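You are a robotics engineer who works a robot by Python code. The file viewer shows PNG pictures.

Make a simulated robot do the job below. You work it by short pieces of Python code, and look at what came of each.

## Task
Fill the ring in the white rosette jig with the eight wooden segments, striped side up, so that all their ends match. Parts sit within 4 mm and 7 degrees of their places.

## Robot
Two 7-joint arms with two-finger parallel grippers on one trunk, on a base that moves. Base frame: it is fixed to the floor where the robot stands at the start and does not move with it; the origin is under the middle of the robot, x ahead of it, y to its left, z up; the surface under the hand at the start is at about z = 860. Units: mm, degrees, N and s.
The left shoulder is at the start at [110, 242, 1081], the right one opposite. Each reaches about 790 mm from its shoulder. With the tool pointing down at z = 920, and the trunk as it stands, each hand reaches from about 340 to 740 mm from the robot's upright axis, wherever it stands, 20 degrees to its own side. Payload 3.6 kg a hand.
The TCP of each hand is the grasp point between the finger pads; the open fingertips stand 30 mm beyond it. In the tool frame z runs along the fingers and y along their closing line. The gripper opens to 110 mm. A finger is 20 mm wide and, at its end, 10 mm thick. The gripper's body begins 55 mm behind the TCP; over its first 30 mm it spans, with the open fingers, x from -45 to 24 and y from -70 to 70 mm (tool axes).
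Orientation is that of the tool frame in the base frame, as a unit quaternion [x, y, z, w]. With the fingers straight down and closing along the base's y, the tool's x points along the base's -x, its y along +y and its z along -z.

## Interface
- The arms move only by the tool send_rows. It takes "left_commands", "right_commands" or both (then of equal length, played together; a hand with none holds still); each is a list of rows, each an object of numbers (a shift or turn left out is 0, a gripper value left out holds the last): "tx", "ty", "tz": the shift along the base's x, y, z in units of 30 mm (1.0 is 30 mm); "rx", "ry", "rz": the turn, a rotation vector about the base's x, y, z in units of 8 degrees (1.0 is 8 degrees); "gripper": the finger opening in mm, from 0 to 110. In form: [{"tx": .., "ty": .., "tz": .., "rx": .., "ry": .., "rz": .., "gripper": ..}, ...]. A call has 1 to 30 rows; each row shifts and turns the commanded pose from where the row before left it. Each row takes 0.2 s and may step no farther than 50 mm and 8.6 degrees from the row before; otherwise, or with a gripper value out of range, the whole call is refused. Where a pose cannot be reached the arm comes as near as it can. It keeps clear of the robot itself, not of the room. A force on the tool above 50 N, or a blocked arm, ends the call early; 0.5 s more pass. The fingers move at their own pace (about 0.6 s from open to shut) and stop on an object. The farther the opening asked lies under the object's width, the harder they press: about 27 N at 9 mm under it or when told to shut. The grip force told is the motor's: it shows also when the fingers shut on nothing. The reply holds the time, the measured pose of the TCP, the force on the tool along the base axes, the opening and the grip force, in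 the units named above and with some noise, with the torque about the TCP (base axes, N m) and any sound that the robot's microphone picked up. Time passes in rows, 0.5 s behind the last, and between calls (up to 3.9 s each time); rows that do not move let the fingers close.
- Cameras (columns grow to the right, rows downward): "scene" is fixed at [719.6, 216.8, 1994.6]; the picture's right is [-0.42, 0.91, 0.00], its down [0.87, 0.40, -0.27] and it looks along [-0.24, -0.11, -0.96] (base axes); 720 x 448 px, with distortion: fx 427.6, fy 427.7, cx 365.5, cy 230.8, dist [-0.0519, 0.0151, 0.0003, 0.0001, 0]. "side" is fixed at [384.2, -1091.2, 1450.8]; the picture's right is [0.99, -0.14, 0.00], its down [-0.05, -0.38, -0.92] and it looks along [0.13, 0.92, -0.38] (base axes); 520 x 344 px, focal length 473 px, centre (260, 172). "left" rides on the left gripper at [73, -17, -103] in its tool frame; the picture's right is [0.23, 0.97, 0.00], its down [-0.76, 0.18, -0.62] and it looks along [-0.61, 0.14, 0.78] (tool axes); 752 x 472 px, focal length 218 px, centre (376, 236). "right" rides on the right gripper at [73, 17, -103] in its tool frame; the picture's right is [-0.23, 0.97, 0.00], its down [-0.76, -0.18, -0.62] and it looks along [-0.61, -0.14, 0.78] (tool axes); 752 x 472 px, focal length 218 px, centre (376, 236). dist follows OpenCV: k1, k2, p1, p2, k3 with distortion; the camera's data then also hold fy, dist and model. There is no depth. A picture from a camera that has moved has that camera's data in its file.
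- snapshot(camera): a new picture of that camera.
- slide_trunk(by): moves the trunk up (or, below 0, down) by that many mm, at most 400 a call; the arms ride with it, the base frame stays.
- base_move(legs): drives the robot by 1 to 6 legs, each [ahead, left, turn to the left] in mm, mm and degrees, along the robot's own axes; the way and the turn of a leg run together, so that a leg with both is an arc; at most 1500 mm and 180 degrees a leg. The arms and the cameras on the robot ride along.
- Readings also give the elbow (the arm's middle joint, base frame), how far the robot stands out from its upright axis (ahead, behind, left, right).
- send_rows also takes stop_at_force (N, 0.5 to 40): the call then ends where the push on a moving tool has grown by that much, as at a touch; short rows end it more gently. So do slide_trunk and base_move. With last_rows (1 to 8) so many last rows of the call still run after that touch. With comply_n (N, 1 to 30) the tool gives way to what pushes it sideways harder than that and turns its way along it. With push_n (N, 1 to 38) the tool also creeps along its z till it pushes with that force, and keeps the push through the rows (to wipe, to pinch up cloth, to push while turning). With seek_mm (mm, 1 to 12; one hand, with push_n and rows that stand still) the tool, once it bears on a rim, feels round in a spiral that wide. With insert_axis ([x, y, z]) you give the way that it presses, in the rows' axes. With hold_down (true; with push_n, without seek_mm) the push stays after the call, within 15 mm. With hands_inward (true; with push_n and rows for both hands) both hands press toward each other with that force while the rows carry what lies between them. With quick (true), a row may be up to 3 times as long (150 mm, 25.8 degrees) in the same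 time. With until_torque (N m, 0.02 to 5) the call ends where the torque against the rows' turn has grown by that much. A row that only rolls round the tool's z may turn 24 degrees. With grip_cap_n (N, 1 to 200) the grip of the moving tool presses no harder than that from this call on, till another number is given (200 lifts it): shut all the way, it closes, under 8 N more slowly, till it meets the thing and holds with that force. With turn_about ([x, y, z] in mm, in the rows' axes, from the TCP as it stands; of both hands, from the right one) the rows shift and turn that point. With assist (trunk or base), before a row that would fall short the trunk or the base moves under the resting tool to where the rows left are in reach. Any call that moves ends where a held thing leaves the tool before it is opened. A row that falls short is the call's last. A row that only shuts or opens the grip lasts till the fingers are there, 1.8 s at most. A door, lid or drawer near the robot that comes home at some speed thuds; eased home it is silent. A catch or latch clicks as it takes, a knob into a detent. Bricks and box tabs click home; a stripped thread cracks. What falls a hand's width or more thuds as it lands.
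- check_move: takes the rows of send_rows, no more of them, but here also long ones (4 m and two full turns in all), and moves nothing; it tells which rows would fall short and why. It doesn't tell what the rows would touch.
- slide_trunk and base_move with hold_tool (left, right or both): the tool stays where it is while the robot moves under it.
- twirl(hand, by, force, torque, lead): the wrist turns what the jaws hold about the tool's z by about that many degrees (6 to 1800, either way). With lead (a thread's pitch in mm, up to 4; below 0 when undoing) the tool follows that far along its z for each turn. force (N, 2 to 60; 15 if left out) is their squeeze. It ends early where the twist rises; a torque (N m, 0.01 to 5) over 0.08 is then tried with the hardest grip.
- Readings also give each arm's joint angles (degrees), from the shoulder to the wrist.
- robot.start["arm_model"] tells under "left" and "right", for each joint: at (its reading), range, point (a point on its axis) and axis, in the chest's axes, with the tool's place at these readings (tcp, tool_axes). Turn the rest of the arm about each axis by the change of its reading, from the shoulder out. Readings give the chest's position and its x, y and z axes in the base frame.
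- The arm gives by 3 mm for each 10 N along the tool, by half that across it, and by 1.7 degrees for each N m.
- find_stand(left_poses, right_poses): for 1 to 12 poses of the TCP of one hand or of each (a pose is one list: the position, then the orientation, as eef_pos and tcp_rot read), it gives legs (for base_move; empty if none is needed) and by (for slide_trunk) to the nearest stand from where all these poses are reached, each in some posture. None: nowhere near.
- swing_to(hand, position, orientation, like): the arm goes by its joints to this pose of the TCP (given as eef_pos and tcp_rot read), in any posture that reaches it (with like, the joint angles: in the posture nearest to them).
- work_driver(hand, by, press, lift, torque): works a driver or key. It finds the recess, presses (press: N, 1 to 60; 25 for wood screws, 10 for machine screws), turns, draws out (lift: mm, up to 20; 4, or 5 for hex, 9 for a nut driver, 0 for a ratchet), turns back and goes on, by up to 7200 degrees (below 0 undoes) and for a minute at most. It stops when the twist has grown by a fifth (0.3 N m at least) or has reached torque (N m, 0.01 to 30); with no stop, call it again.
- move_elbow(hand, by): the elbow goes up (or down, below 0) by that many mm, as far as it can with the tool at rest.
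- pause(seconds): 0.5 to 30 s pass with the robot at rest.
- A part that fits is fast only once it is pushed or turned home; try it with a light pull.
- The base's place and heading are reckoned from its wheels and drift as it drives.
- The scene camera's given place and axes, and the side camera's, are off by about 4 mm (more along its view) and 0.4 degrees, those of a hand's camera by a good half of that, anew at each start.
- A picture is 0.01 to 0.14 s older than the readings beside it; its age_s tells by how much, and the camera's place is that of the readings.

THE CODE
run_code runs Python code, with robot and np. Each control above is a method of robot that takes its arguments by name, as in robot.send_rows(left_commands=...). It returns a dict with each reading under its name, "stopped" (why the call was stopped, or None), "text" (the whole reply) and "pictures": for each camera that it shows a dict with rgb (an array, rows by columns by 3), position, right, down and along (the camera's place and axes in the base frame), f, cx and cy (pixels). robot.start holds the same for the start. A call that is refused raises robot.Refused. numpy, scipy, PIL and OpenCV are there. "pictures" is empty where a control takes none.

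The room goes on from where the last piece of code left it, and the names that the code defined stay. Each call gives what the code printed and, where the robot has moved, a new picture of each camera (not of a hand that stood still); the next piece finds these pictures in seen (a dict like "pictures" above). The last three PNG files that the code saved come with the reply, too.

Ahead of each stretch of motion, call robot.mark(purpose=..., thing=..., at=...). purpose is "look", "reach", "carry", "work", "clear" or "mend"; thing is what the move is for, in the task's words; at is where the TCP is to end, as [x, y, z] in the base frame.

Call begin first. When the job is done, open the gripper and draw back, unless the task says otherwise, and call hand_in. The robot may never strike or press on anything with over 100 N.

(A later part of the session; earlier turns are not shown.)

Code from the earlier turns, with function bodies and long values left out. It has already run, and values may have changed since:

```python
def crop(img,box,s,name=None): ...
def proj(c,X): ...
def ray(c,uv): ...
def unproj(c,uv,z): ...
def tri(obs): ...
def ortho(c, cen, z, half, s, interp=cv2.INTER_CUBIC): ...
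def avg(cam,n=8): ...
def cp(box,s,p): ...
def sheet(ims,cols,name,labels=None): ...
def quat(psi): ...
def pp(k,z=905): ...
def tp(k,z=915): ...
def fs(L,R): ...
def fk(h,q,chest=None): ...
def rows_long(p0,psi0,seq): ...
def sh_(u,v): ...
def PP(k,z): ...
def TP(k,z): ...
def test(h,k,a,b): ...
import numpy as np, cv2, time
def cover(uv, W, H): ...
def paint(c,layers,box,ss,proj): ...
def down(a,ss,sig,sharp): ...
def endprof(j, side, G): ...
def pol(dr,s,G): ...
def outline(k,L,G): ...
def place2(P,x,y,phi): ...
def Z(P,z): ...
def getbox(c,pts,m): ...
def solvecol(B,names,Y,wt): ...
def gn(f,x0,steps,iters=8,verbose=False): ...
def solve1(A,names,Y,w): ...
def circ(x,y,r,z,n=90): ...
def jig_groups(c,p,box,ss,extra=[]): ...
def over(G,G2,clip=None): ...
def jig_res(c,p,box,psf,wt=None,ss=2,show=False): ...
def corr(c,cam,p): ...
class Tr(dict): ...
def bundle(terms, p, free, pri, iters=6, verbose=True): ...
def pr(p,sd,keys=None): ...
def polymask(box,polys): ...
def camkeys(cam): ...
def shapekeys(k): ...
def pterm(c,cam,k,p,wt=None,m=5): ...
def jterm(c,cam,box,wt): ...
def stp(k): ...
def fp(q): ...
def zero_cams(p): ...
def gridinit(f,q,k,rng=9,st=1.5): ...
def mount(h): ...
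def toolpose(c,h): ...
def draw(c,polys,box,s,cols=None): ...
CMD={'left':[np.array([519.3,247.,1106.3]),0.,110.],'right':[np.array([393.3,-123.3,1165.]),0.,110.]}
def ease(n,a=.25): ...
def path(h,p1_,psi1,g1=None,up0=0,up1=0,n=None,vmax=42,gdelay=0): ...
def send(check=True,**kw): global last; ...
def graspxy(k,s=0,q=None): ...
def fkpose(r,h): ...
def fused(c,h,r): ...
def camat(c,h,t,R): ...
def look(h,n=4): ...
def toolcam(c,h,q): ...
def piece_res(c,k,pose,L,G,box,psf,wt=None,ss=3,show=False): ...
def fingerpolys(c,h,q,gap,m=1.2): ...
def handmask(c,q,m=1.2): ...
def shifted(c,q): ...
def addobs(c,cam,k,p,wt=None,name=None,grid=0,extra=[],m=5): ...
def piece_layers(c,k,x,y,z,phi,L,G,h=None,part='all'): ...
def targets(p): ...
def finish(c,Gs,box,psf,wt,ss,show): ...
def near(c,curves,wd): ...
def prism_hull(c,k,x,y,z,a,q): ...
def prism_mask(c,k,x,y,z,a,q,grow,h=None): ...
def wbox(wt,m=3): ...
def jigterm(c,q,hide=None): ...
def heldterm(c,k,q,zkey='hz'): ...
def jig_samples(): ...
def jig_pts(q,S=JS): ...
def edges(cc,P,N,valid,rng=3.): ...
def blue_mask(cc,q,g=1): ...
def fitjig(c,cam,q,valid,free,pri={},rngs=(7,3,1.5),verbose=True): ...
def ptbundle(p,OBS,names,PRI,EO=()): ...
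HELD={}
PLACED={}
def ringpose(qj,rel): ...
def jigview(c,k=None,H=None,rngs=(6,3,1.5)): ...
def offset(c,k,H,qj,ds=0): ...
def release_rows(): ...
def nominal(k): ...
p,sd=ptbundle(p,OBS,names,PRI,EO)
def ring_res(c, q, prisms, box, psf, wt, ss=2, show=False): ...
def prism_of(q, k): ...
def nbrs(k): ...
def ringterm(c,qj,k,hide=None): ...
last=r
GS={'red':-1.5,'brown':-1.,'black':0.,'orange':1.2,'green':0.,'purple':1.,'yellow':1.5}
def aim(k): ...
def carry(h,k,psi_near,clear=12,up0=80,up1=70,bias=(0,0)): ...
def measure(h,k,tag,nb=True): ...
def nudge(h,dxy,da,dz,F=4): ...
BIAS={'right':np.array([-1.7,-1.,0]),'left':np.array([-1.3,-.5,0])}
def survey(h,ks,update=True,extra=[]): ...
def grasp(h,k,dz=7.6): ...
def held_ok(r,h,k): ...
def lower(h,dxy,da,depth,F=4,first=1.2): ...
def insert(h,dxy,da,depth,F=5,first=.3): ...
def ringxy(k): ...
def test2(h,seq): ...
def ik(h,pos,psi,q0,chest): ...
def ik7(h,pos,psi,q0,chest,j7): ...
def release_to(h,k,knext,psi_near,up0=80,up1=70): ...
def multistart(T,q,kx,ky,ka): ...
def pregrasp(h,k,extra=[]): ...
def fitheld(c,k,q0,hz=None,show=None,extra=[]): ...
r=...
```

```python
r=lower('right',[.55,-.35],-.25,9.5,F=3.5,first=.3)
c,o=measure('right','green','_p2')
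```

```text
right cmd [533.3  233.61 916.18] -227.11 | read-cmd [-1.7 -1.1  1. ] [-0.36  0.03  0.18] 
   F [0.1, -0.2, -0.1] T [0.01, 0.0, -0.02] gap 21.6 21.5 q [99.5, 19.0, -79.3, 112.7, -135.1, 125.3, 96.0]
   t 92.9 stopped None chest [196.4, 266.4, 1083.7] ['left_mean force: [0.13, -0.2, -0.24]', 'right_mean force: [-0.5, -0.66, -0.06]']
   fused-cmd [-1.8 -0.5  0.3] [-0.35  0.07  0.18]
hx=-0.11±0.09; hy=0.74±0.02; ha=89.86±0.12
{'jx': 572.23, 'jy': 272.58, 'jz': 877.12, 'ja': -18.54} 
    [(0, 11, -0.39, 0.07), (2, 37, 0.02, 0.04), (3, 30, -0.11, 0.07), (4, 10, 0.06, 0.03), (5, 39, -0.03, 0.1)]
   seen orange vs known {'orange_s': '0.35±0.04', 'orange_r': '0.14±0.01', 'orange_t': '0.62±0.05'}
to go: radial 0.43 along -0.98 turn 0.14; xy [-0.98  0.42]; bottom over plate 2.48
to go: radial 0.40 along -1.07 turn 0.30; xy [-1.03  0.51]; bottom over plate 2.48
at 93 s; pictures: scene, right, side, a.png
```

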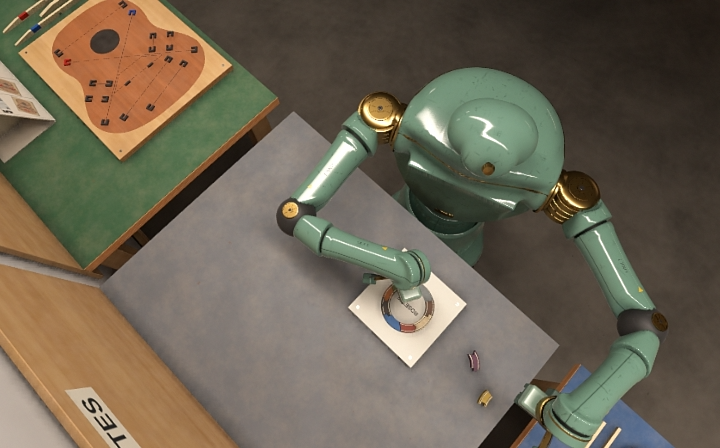

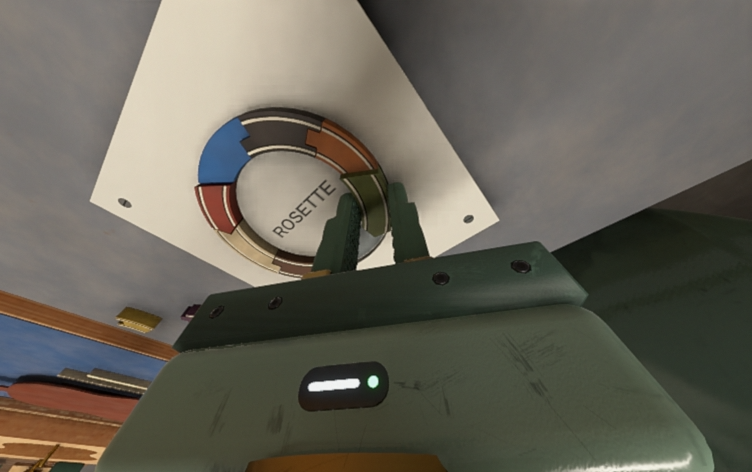

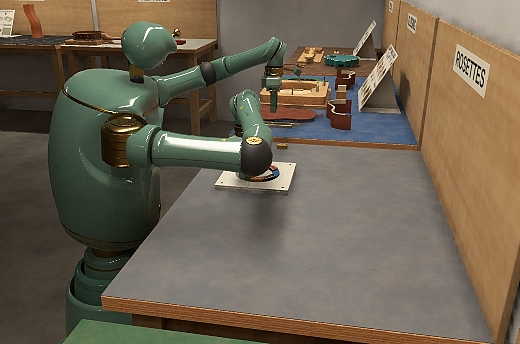

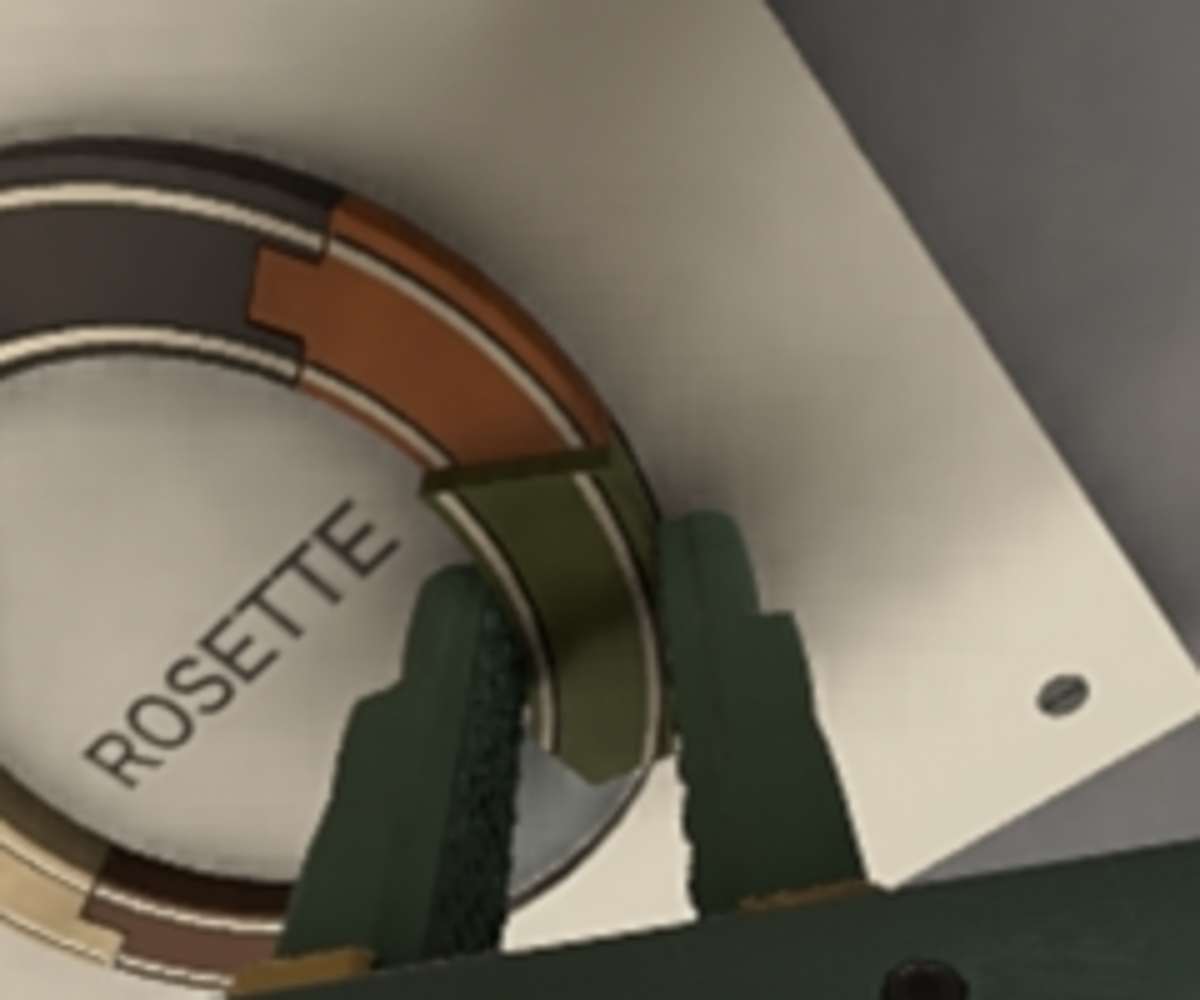

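```python
r=insert('right',[-.18,0],.7,2.48+5.35+.5,F=5,first=.5)
c,o=measure('right','green','_in')
```

```text
right cmd [533.12 233.61 907.85] -226.41 | read-cmd [-1.3 -0.9  2.1] [-0.32  0.14  0.1 ] 
   F [-0.2, -0.8, 2.1] T [0.04, 0.08, 0.04] gap 21.6 22.0 q [98.7, 19.1, -79.9, 112.7, -135.4, 124.4, 95.5]
   t 94.9 stopped stopped in row 7 (right hand): the force on the tool changed by as much as was asked; the commanded pose now lies on the row's line, as far along as the tool got chest [196.2, 266.4, 1083.7] []
   fused-cmd [-1.  -0.5 -0.2] [-0.31  0.19  0.22]
hx=-0.60±0.12; hy=0.73±0.02; ha=90.28±0.14
{'jx': 572.9, 'jy': 272.56, 'jz': 876.99, 'ja': -18.57} 
    [(0, 9, -0.43, 0.08), (2, 36, 0.02, 0.06), (3, 28, -0.11, 0.07), (4, 6, 0.14, 0.03), (5, 39, -0.03, 0.09)]
   seen orange vs known {'orange_s': '0.40±0.04', 'orange_r': '0.16±0.01', 'orange_t': '0.64±0.06'}
to go: radial 0.28 along -0.93 turn -0.64; xy [-0.84  0.49]; bottom over plate -4.67
to go: radial 0.26 along -1.52 turn -0.90; xy [-1.23  0.93]; bottom over plate -4.67
at 95 s; pictures: scene, right, side, a.png
```

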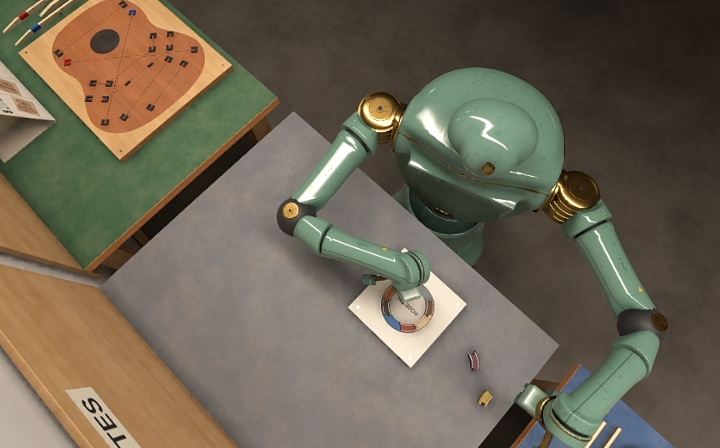

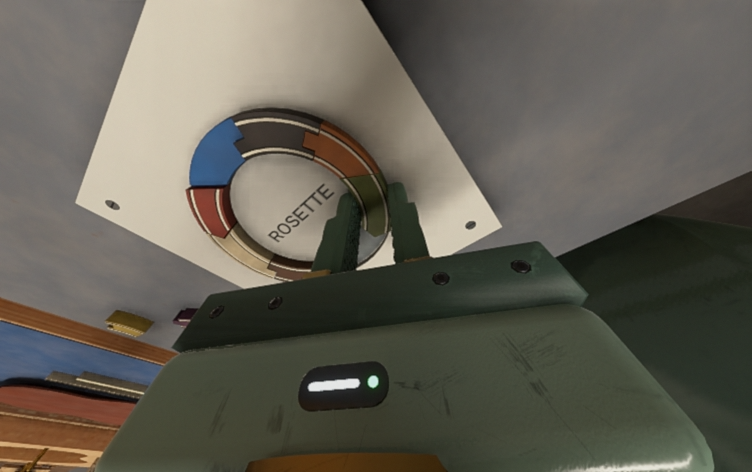

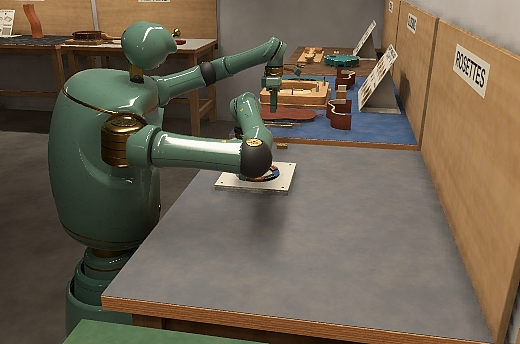

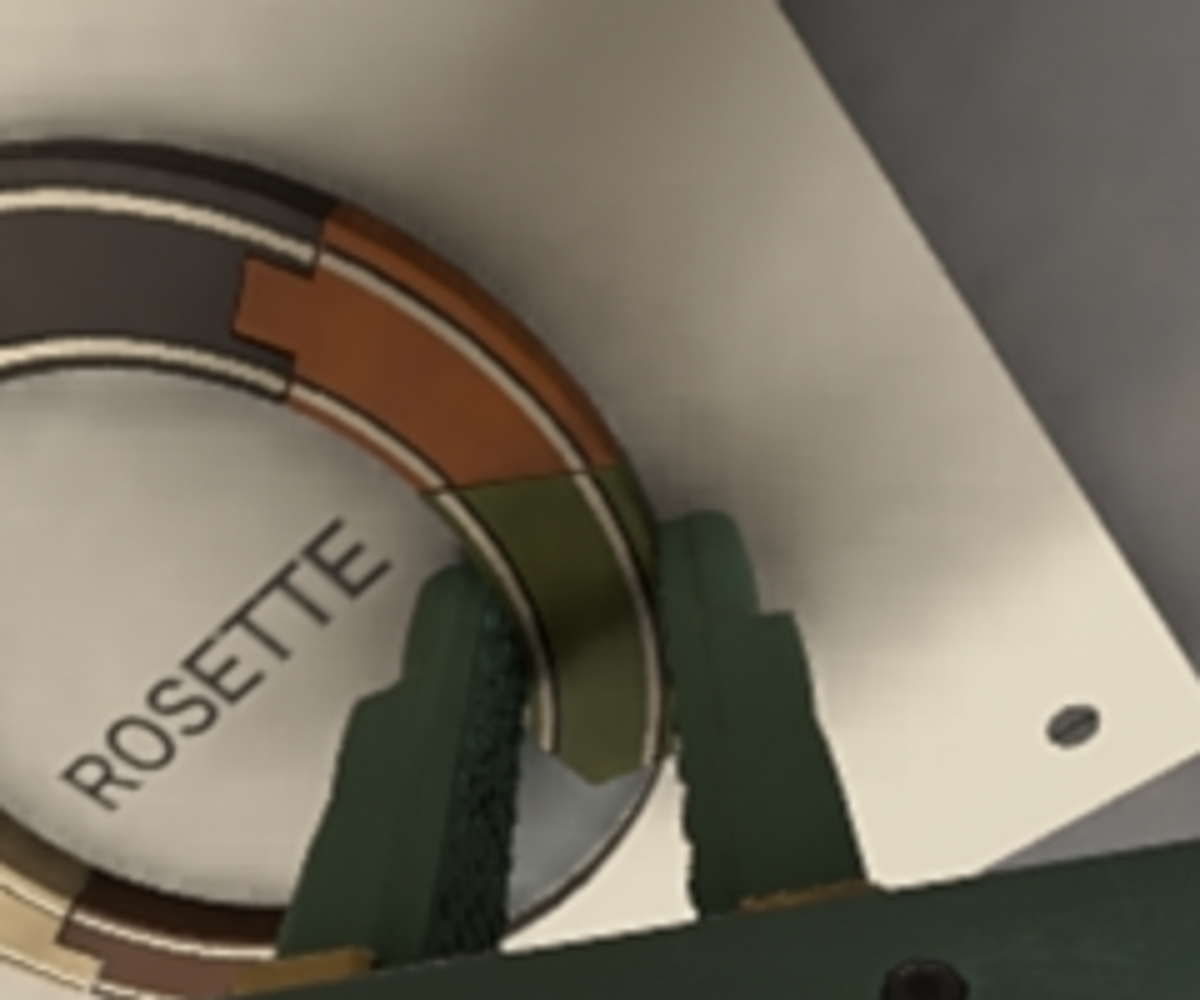

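```python
p.update(orange_s=286.0,orange_r=.25,orange_t=-.3,green_s=245.7,green_r=-.28,green_t=-.25,gd=5.2)
PLACED['green']=nominal('green')
park=[600.,0.,1070.]
robot.mark(purpose='clear',thing='green wooden segment',at=park)
r=send(right=[dict(gripper=40.),dict(tz=.2),dict(tz=.55)])
xy,a=graspxy('purple',GS['purple']); tgt=[*xy,922.]; BIAS['left']=np.array([-1.6,-1.2,-.3])
robot.mark(purpose='reach',thing='purple wooden segment',at=[float(v) for v in tgt])
rr=path('right',park,-205,up0=70,vmax=38); rl=path('left',np.array(tgt)-BIAS['left'],a-270,42,up1=50,n=len(rr))
r=send(left=rl+[dict(tz=0.)],right=rr+[dict(tz=0.)])
if r:
    c,q=pregrasp('left','purple',['a_tab','a_v','wt'])
    _=survey('right',['black','orange','green','brown','cream','red'],update=False)
```

```text
right cmd [533.12 233.61 931.9 ] -226.41 | read-cmd [-0.8  0.5 -1. ] [-0.38  0.29  0.36] 
   F [0.3, 0.3, 0.0] T [-0.04, 0.03, 0.04] gap 40.3 0.0 q [101.4, 18.7, -78.5, 112.1, -133.4, 126.3, 94.6]
   t 96.2 stopped None chest [196.4, 266.5, 1083.7] []
left cmd [631.12 486.16 922.3 ] -148.33 | read-cmd [-2.9 -2.  -0.5] [-0.06  0.22 -0.34] 
   F [0.3, 0.3, 1.4] T [0.03, 0.04, 0.0] gap 41.8 0.1 q [107.9, 46.5, -88.2, 104.3, 131.1, -114.4, -52.8]
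right cmd [ 600.    0. 1070.] -205.0 | read-cmd [-2.6 -0.7  0.4] [-0.02 -0.11  0.18] 
   F [0.2, 0.3, 0.2] T [0.06, 0.03, -0.04] gap 40.3 0.0 q [129.4, 51.6, -89.1, 101.7, -121.0, 135.2, 27.2]
   t 99.0 stopped None chest [196.2, 266.3, 1084.2] []
   fused-cmd [-3.2 -1.6 -0.1] [-0.13  0.15 -0.36]
it 0 rms [3.6]
purple_x=630.53±0.03; purple_y=486.16±0.02; purple_a=120.40±0.05; L_purple=40.20±0.09; w=10.68±0.03; a_tab=3.52±0.03; a_v=3.65±0.14; wt=4.45±0.04
   shift [0.42, 0.26, -0.28]
   fused-cmd [-2.3 -0.6  0.3] [-0.03 -0.1   0.22]
{'jx': 573.54, 'jy': 272.85, 'jz': 877.1, 'ja': -18.51} 
    [(0, 5, -0.12, 0.08), (1, 10, -0.05, 0.03), (2, 53, 0.0, 0.04), (3, 43, -0.0, 0.03), (5, 15, 0.0, 0.05)]
    black {'black_s': '322.46 (-0.14)', 'black_r': '0.32 (+0.07)', 'black_t': '-0.11 (+0.39)'}
    orange {'orange_s': '286.00 (+0.00)', 'orange_r': '0.51 (+0.26)', 'orange_t': '0.40 (+0.70)'}
    green {'green_s': '246.14 (+0.44)', 'green_r': '0.23 (+0.51)', 'green_t': '-0.51 (-0.26)'}
    brown {'brown_s': '127.02 (-0.18)', 'brown_r': '-0.76 (-0.51)', 'brown_t': '-0.17 (+0.03)'}
    cream {'cream_s': '84.07 (-0.28)', 'cream_r': '-0.56 (-0.71)', 'cream_t': '-0.06 (+0.44)'}
    red {'red_s': '40.73 (-0.47)', 'red_r': '-0.17 (-0.17)', 'red_t': '0.57 (+0.57)'}
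at 99 s; pictures: scene, right, left, side, a.png, c.png
```

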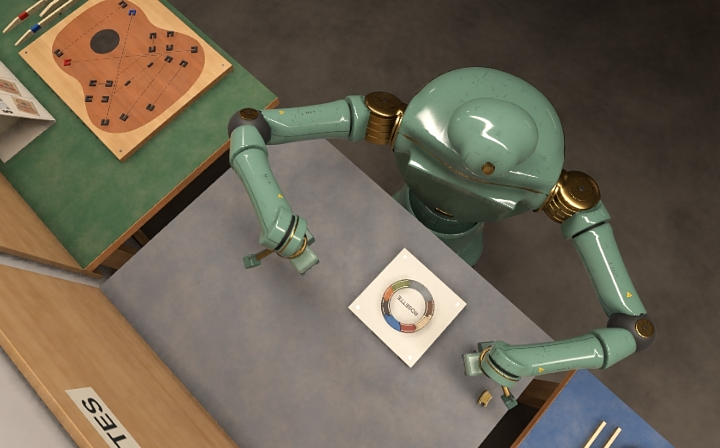

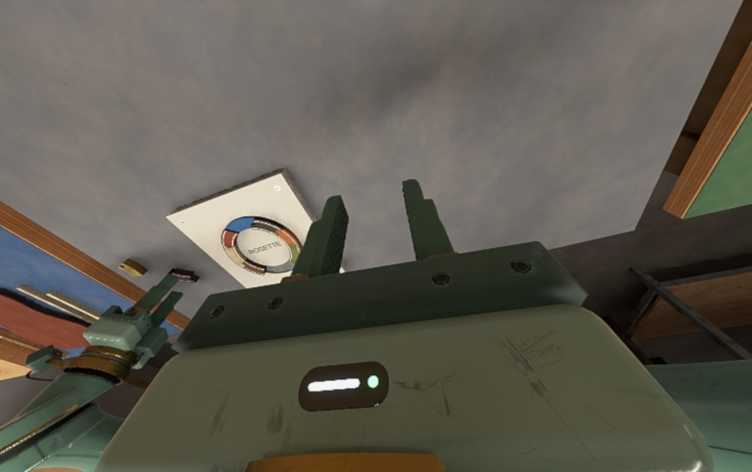

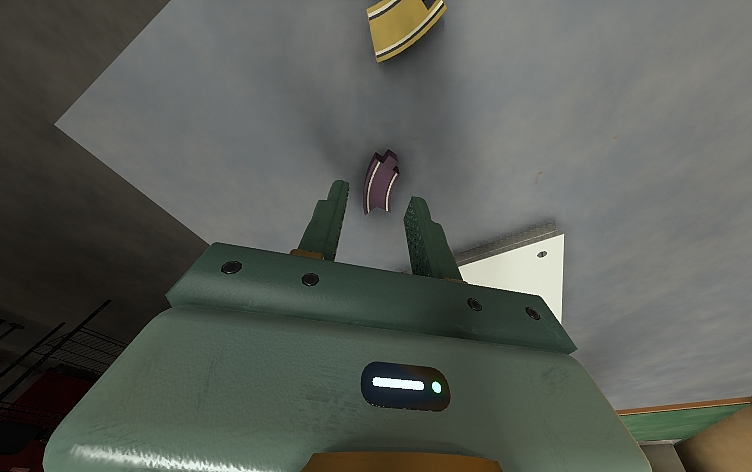

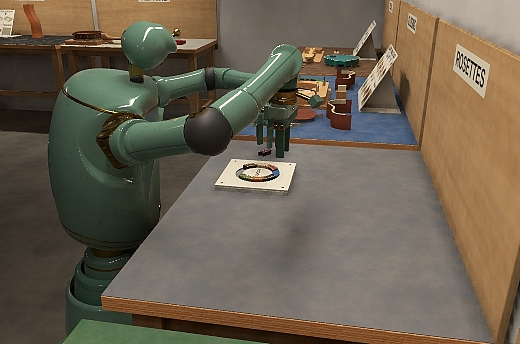

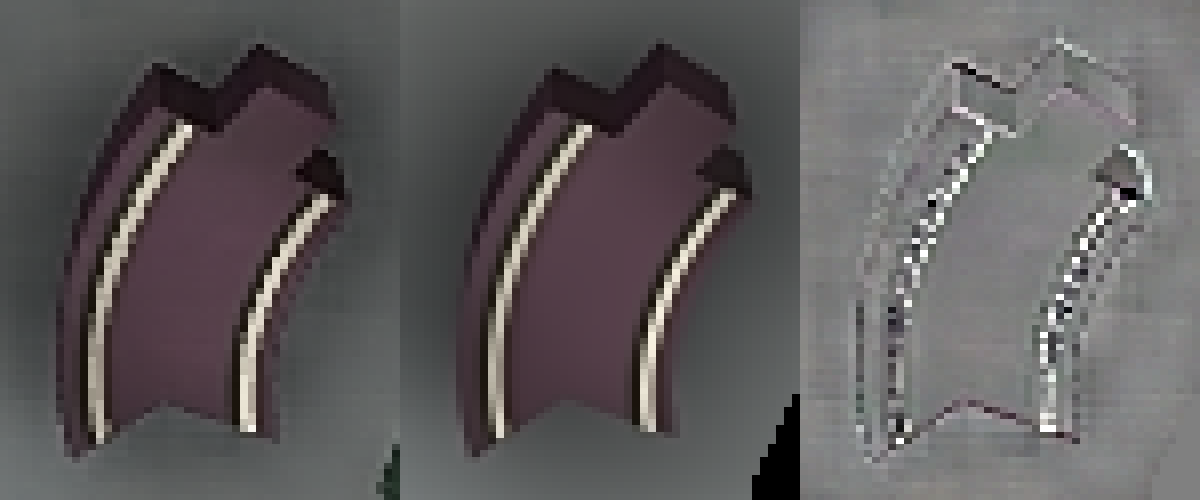

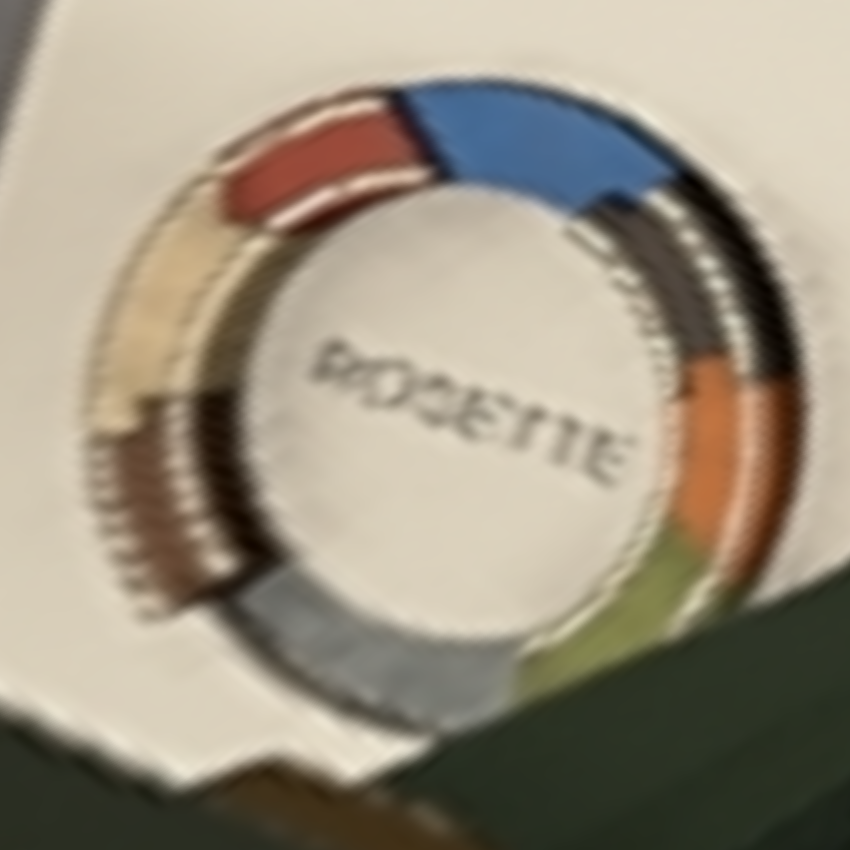

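```python
p.update(gd=5.35,green_s=245.8,green_r=-.15)
r=grasp('left','purple',dz=7.7)
if held_ok(r,'left','purple'):
    r=carry('left','purple',-92,clear=12.3,bias=(-2.2,-1.2),up0=70,up1=55)
    if r: c,o=measure('left','purple','_pp')
```

```text
left cmd [632.82 486.65 898.16] -148.61 | read-cmd [-1.8 -1.1  0.3] [ 0.03 -0.11 -0.18] 
   F [0.8, 0.8, 0.0] T [0.01, 0.0, -0.03] gap 21.4 20.7 q [104.3, 46.4, -87.9, 103.9, 126.7, -112.0, -54.5]
   t 100.8 stopped None chest [196.1, 266.2, 1084.2] ['left_mean force: [0.03, -0.23, 1.0]', 'right_mean force: [-0.21, 0.13, 0.26]']
   fused-cmd [-1.9 -1.5 -0.1] [-0.01 -0.08 -0.13]
hz -23.164662797260462
hx=-0.08±0.03; hy=-0.62±0.01; ha=-89.81±0.05
it 0 rms [3.9]
hx=-0.08±0.07; hy=-0.62±0.02; ha=-89.81±0.05; hz=-23.16±0.14
purple aim s 200.53 gap 1.49
14 rows
left cmd [517.37 274.27 927.36] -90.69 | read-cmd [-2.4 -1.8 -0.7] [0.24 0.08 0.05] 
   F [1.0, 0.5, 0.2] T [-0.01, 0.01, -0.01] gap 21.8 21.2 q [123.7, 14.1, -101.9, 112.1, 132.3, -91.9, 31.0]
   t 103.7 stopped None chest [196.0, 266.2, 1084.4] ['left_mean force: [0.69, -0.41, -0.65]', 'right_mean force: [-0.03, -0.25, -0.08]']
   fused-cmd [-2.4 -1.5 -1.1] [ 0.17  0.13 -0.03]
hx=0.48±0.05; hy=-0.61±0.01; ha=-89.43±0.06
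{'jx': 572.64, 'jy': 272.97, 'jz': 877.9, 'ja': -18.56} 
    [(0, 18, 0.05, 0.08), (1, 15, -0.2, 0.08), (2, 37, -0.06, 0.06), (3, 35, 0.01, 0.15), (4, 43, 0.03, 0.11), (5, 2, 0.21, 0.0)]
   seen green vs known {'green_s': '0.32±0.37', 'green_r': '0.03±0.02', 'green_t': '-0.17±0.12'}
to go: radial -0.36 along -0.45 turn 0.07; xy [0.37 0.45]; bottom over plate 10.62
to go: radial -0.36 along -1.01 turn -0.31; xy [0.37 1.01]; bottom over plate 10.62
at 104 s; pictures: scene, left, side, b.png, a.png
```

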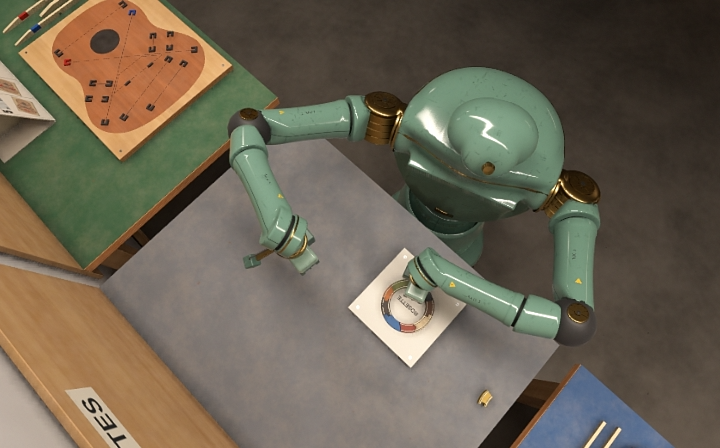

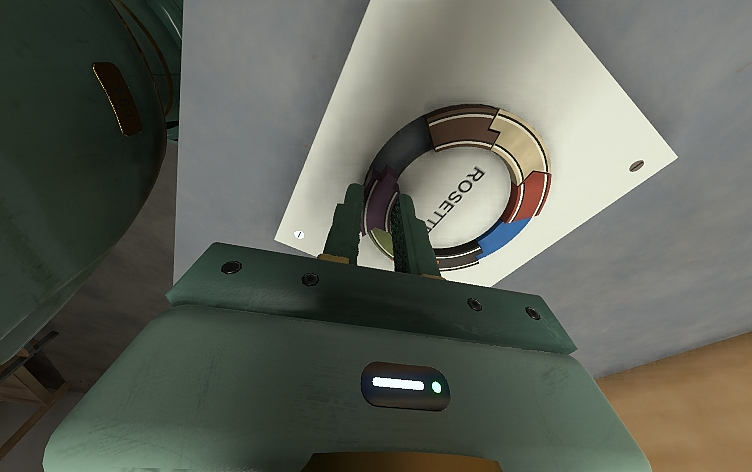

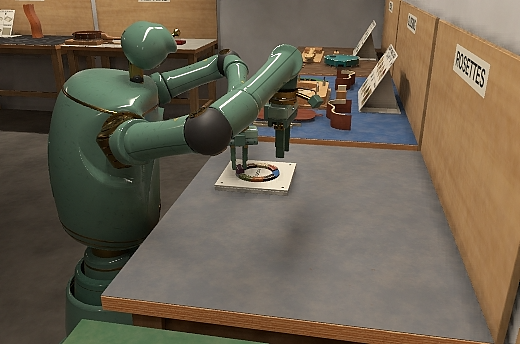

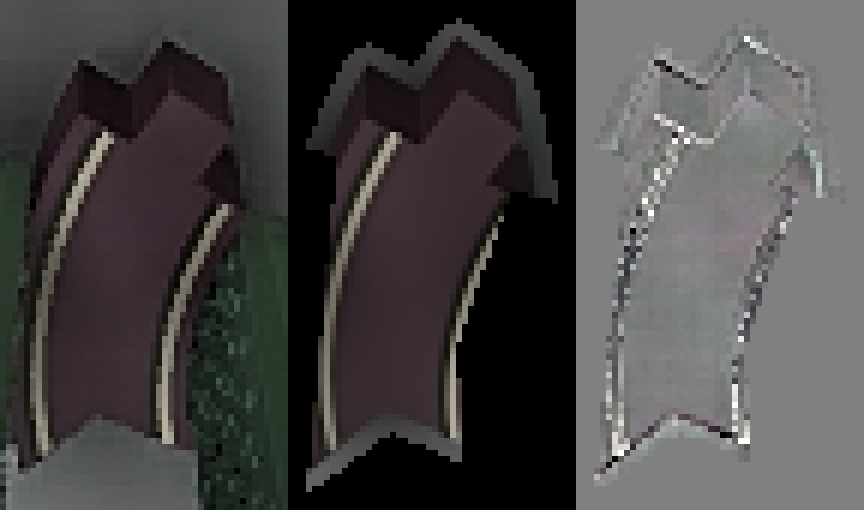

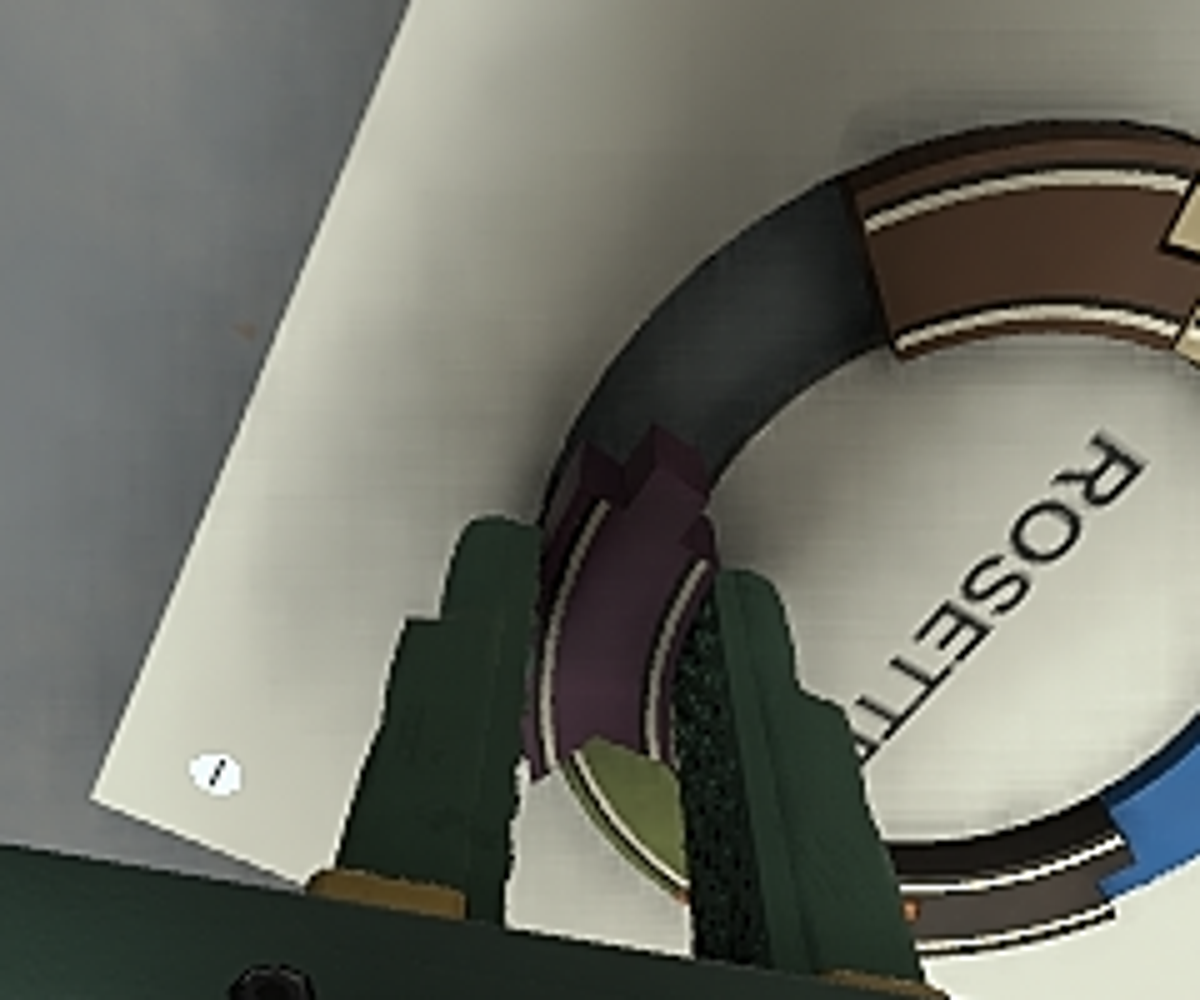

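```python
HELD['purple'].update(hx=.4,hy=-.61,ha=-89.5)
r=lower('left',[.25,.6],-.1,9.3,F=3.5,first=.2)
c,o=measure('left','purple','_p2')
```

```text
left cmd [517.62 274.87 918.06] -90.79 | read-cmd [-2.4 -1.7  5.3] [ 0.24  0.08 -0.02] 
   F [-0.8, 0.9, -0.7] T [0.0, 0.0, -0.01] gap 21.8 21.3 q [123.4, 14.1, -102.1, 112.2, 132.0, -91.8, 31.0]
   t 105.1 stopped stopped in row 5 (left hand): the force on the tool changed by as much as was asked; the commanded pose now lies on the row's line, as far along as the tool got chest [196.1, 266.2, 1084.3] []
   fused-cmd [-2.6 -1.7  0.4] [ 0.24  0.18 -0.05]
hx=0.54±0.06; hy=-0.61±0.01; ha=-89.35±0.07
{'jx': 572.48, 'jy': 273.12, 'jz': 877.14, 'ja': -18.59} 
    [(0, 18, -0.05, 0.09), (1, 15, -0.13, 0.11), (2, 36, -0.01, 0.07), (3, 35, -0.0, 0.09), (4, 43, -0.01, 0.08), (5, 1, 0.07, 0.0)]
   seen green vs known {'green_s': '1.03±0.78', 'green_r': '-0.11±0.04', 'green_t': '0.88±0.24'}
to go: radial -0.16 along -0.66 turn -0.14; xy [0.17 0.66]; bottom over plate 8.43
to go: radial -0.17 along -0.80 turn -0.29; xy [0.17 0.8 ]; bottom over plate 8.43
at 105 s; pictures: scene, side, a.png
```

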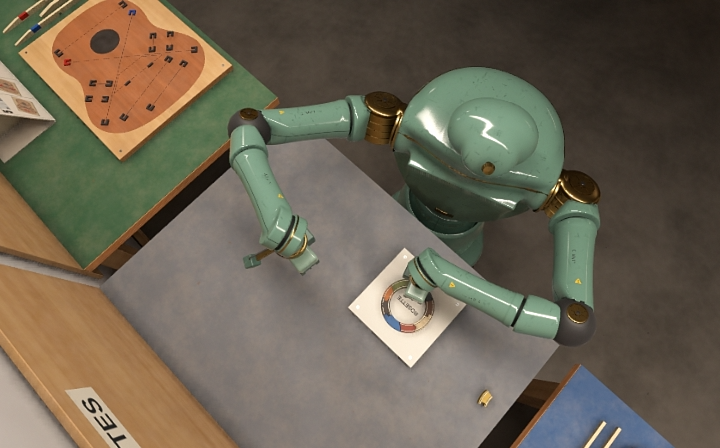

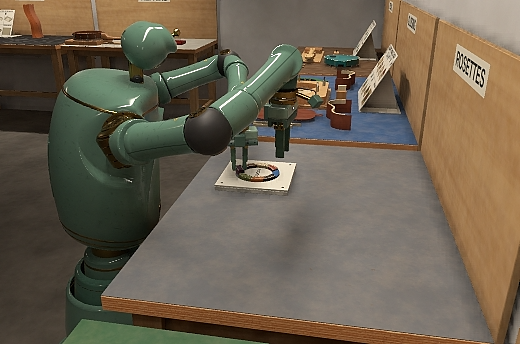

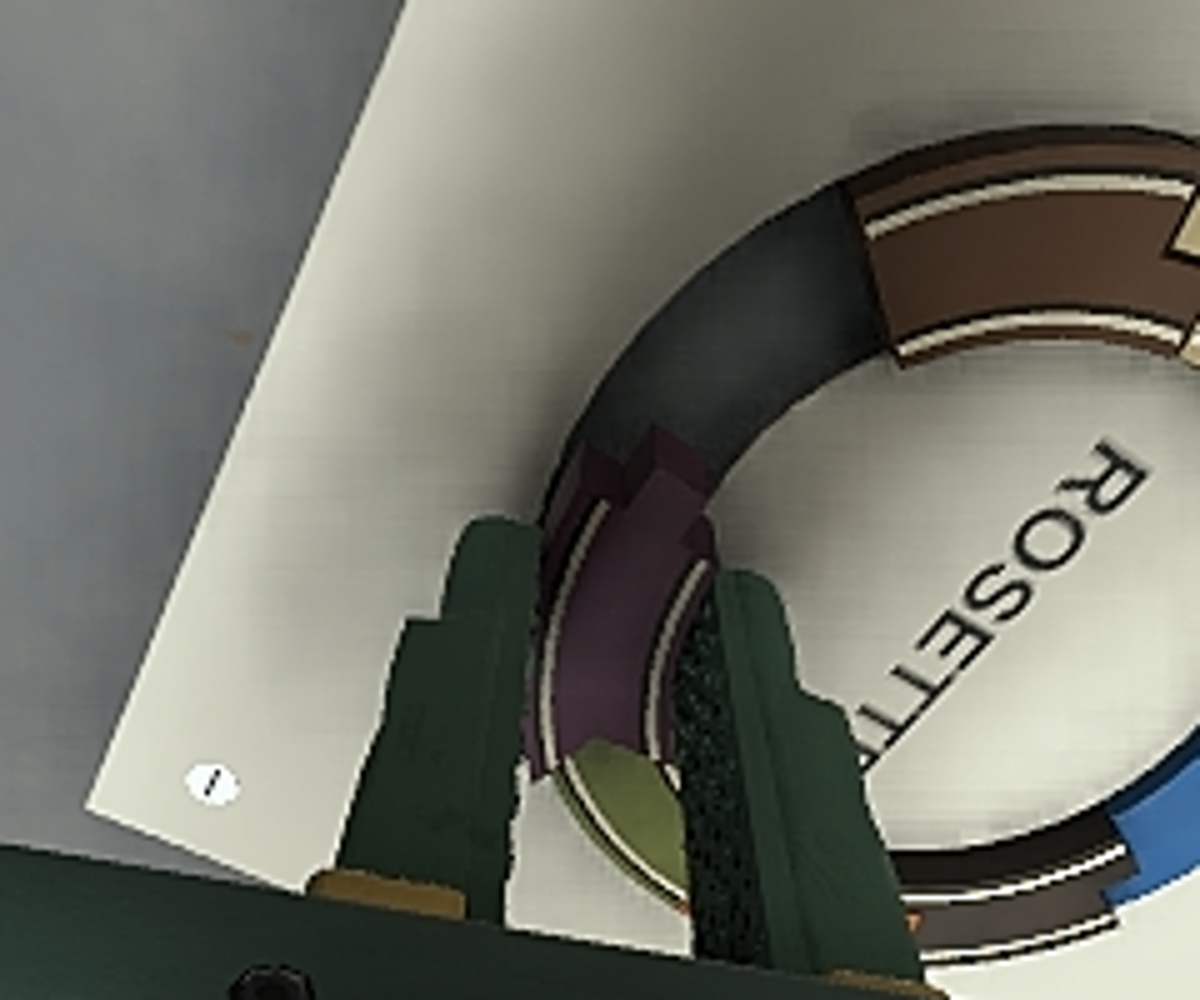

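```python
print(last['left_ft_force'])
cr,_=survey('right',['orange','green','brown'],update=False)
crop(cr['rgb'],(215,205,335,300),10,'a.png')
T=ringterm(c,c['qj'],'brown',c['hide']); q,sd=bundle([T],p,{'brown'+s:.05 for s in('_s','_r','_t')},{},8,False); pr(q,sd)
```

```text
[-0.8, 0.9, -0.7]
   fused-cmd [-2.3 -0.6  0.4] [-0.03 -0.15  0.2 ]
{'jx': 573.54, 'jy': 272.74, 'jz': 877.39, 'ja': -18.52} 
    [(0, 3, -0.14, 0.03), (1, 10, -0.02, 0.07), (2, 53, 0.0, 0.05), (3, 43, -0.0, 0.04), (5, 15, -0.0, 0.04)]
    orange {'orange_s': '286.11 (+0.11)', 'orange_r': '0.54 (+0.29)', 'orange_t': '0.41 (+0.71)'}
    green {'green_s': '244.72 (-1.08)', 'green_r': '0.17 (+0.32)', 'green_t': '-0.03 (+0.22)'}
    brown {'brown_s': '127.13 (-0.07)', 'brown_r': '-0.36 (-0.11)', 'brown_t': '-0.15 (+0.05)'}
brown_s=127.43±0.03; brown_r=-0.29±0.01; brown_t=-0.11±0.04
at 105 s; pictures: c.png, a.png
```

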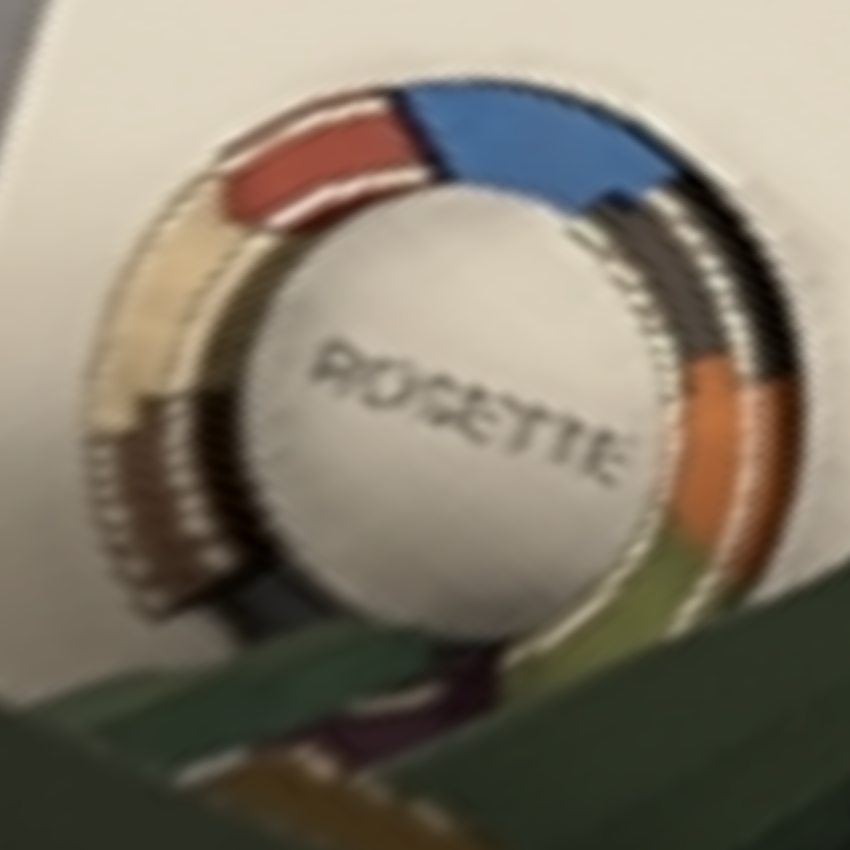

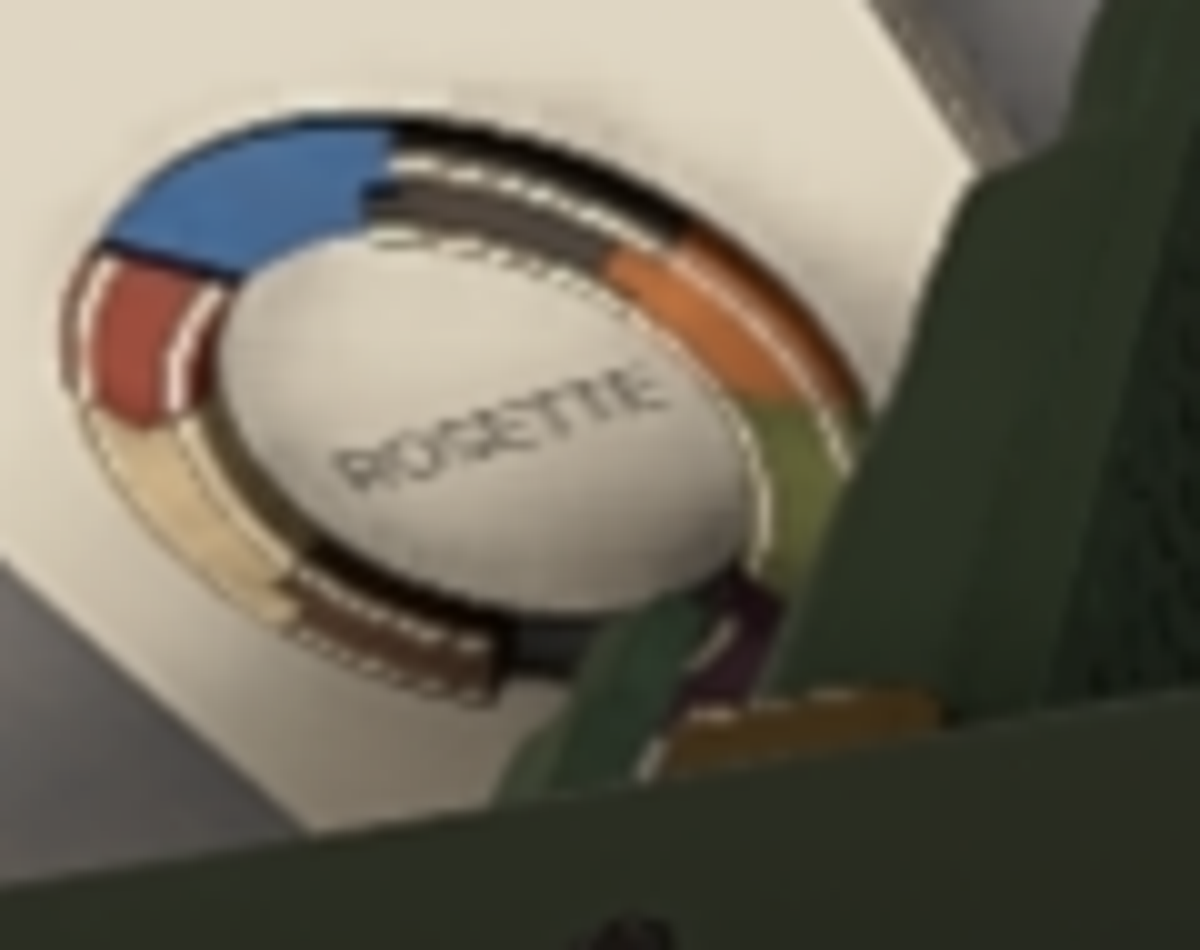

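```python
p.update(brown_s=127.35,brown_r=-.29,brown_t=-.1)
rows=[dict(tx=.1/30,ty=1./30,rz=-.25/8),dict(tz=-1./30),dict(tz=-2./30),dict(tz=-2./30),dict(tz=-2./30),dict(tz=0.),dict(tz=0.)]
r=send(left=rows,stop_at_force=4)
if r['stopped']: CMD['left'][0][2]=r['left_eef_pos'][2]-.5
c,o=measure('left','purple','_p3')
```

```text
left cmd [517.72 275.87 915.9 ] -91.04 | read-cmd [-2.2 -3.1  0.6] [ 0.25  0.24 -0.25] 
   F [0.1, -0.3, 0.4] T [-0.02, 0.02, 0.03] gap 21.8 21.0 q [122.5, 14.2, -102.4, 112.2, 130.8, -91.5, 30.5]
   t 106.7 stopped None chest [196.1, 266.2, 1084.3] ['left_mean force: [0.26, 0.27, 0.2]', 'right_mean force: [0.26, -0.21, -0.05]']
   fused-cmd [-2.  -2.5  1.1] [ 0.19  0.25 -0.21]
hx=0.61±0.06; hy=-0.61±0.01; ha=-89.28±0.07
{'jx': 572.44, 'jy': 272.5, 'jz': 877.4, 'ja': -18.5} 
    [(0, 17, 0.05, 0.11), (1, 14, -0.16, 0.06), (2, 34, -0.05, 0.06), (3, 34, 0.01, 0.13), (4, 42, 0.02, 0.11)]
   seen green vs known {'green_s': '0.07±0.33', 'green_r': '0.12±0.01', 'green_t': '-0.14±0.09'}
to go: radial 0.52 along 0.23 turn 0.36; xy [-0.53 -0.23]; bottom over plate 1.81
to go: radial 0.52 along 0.02 turn 0.13; xy [-0.52 -0.02]; bottom over plate 1.81
at 107 s; pictures: scene, left, side, a.png
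```

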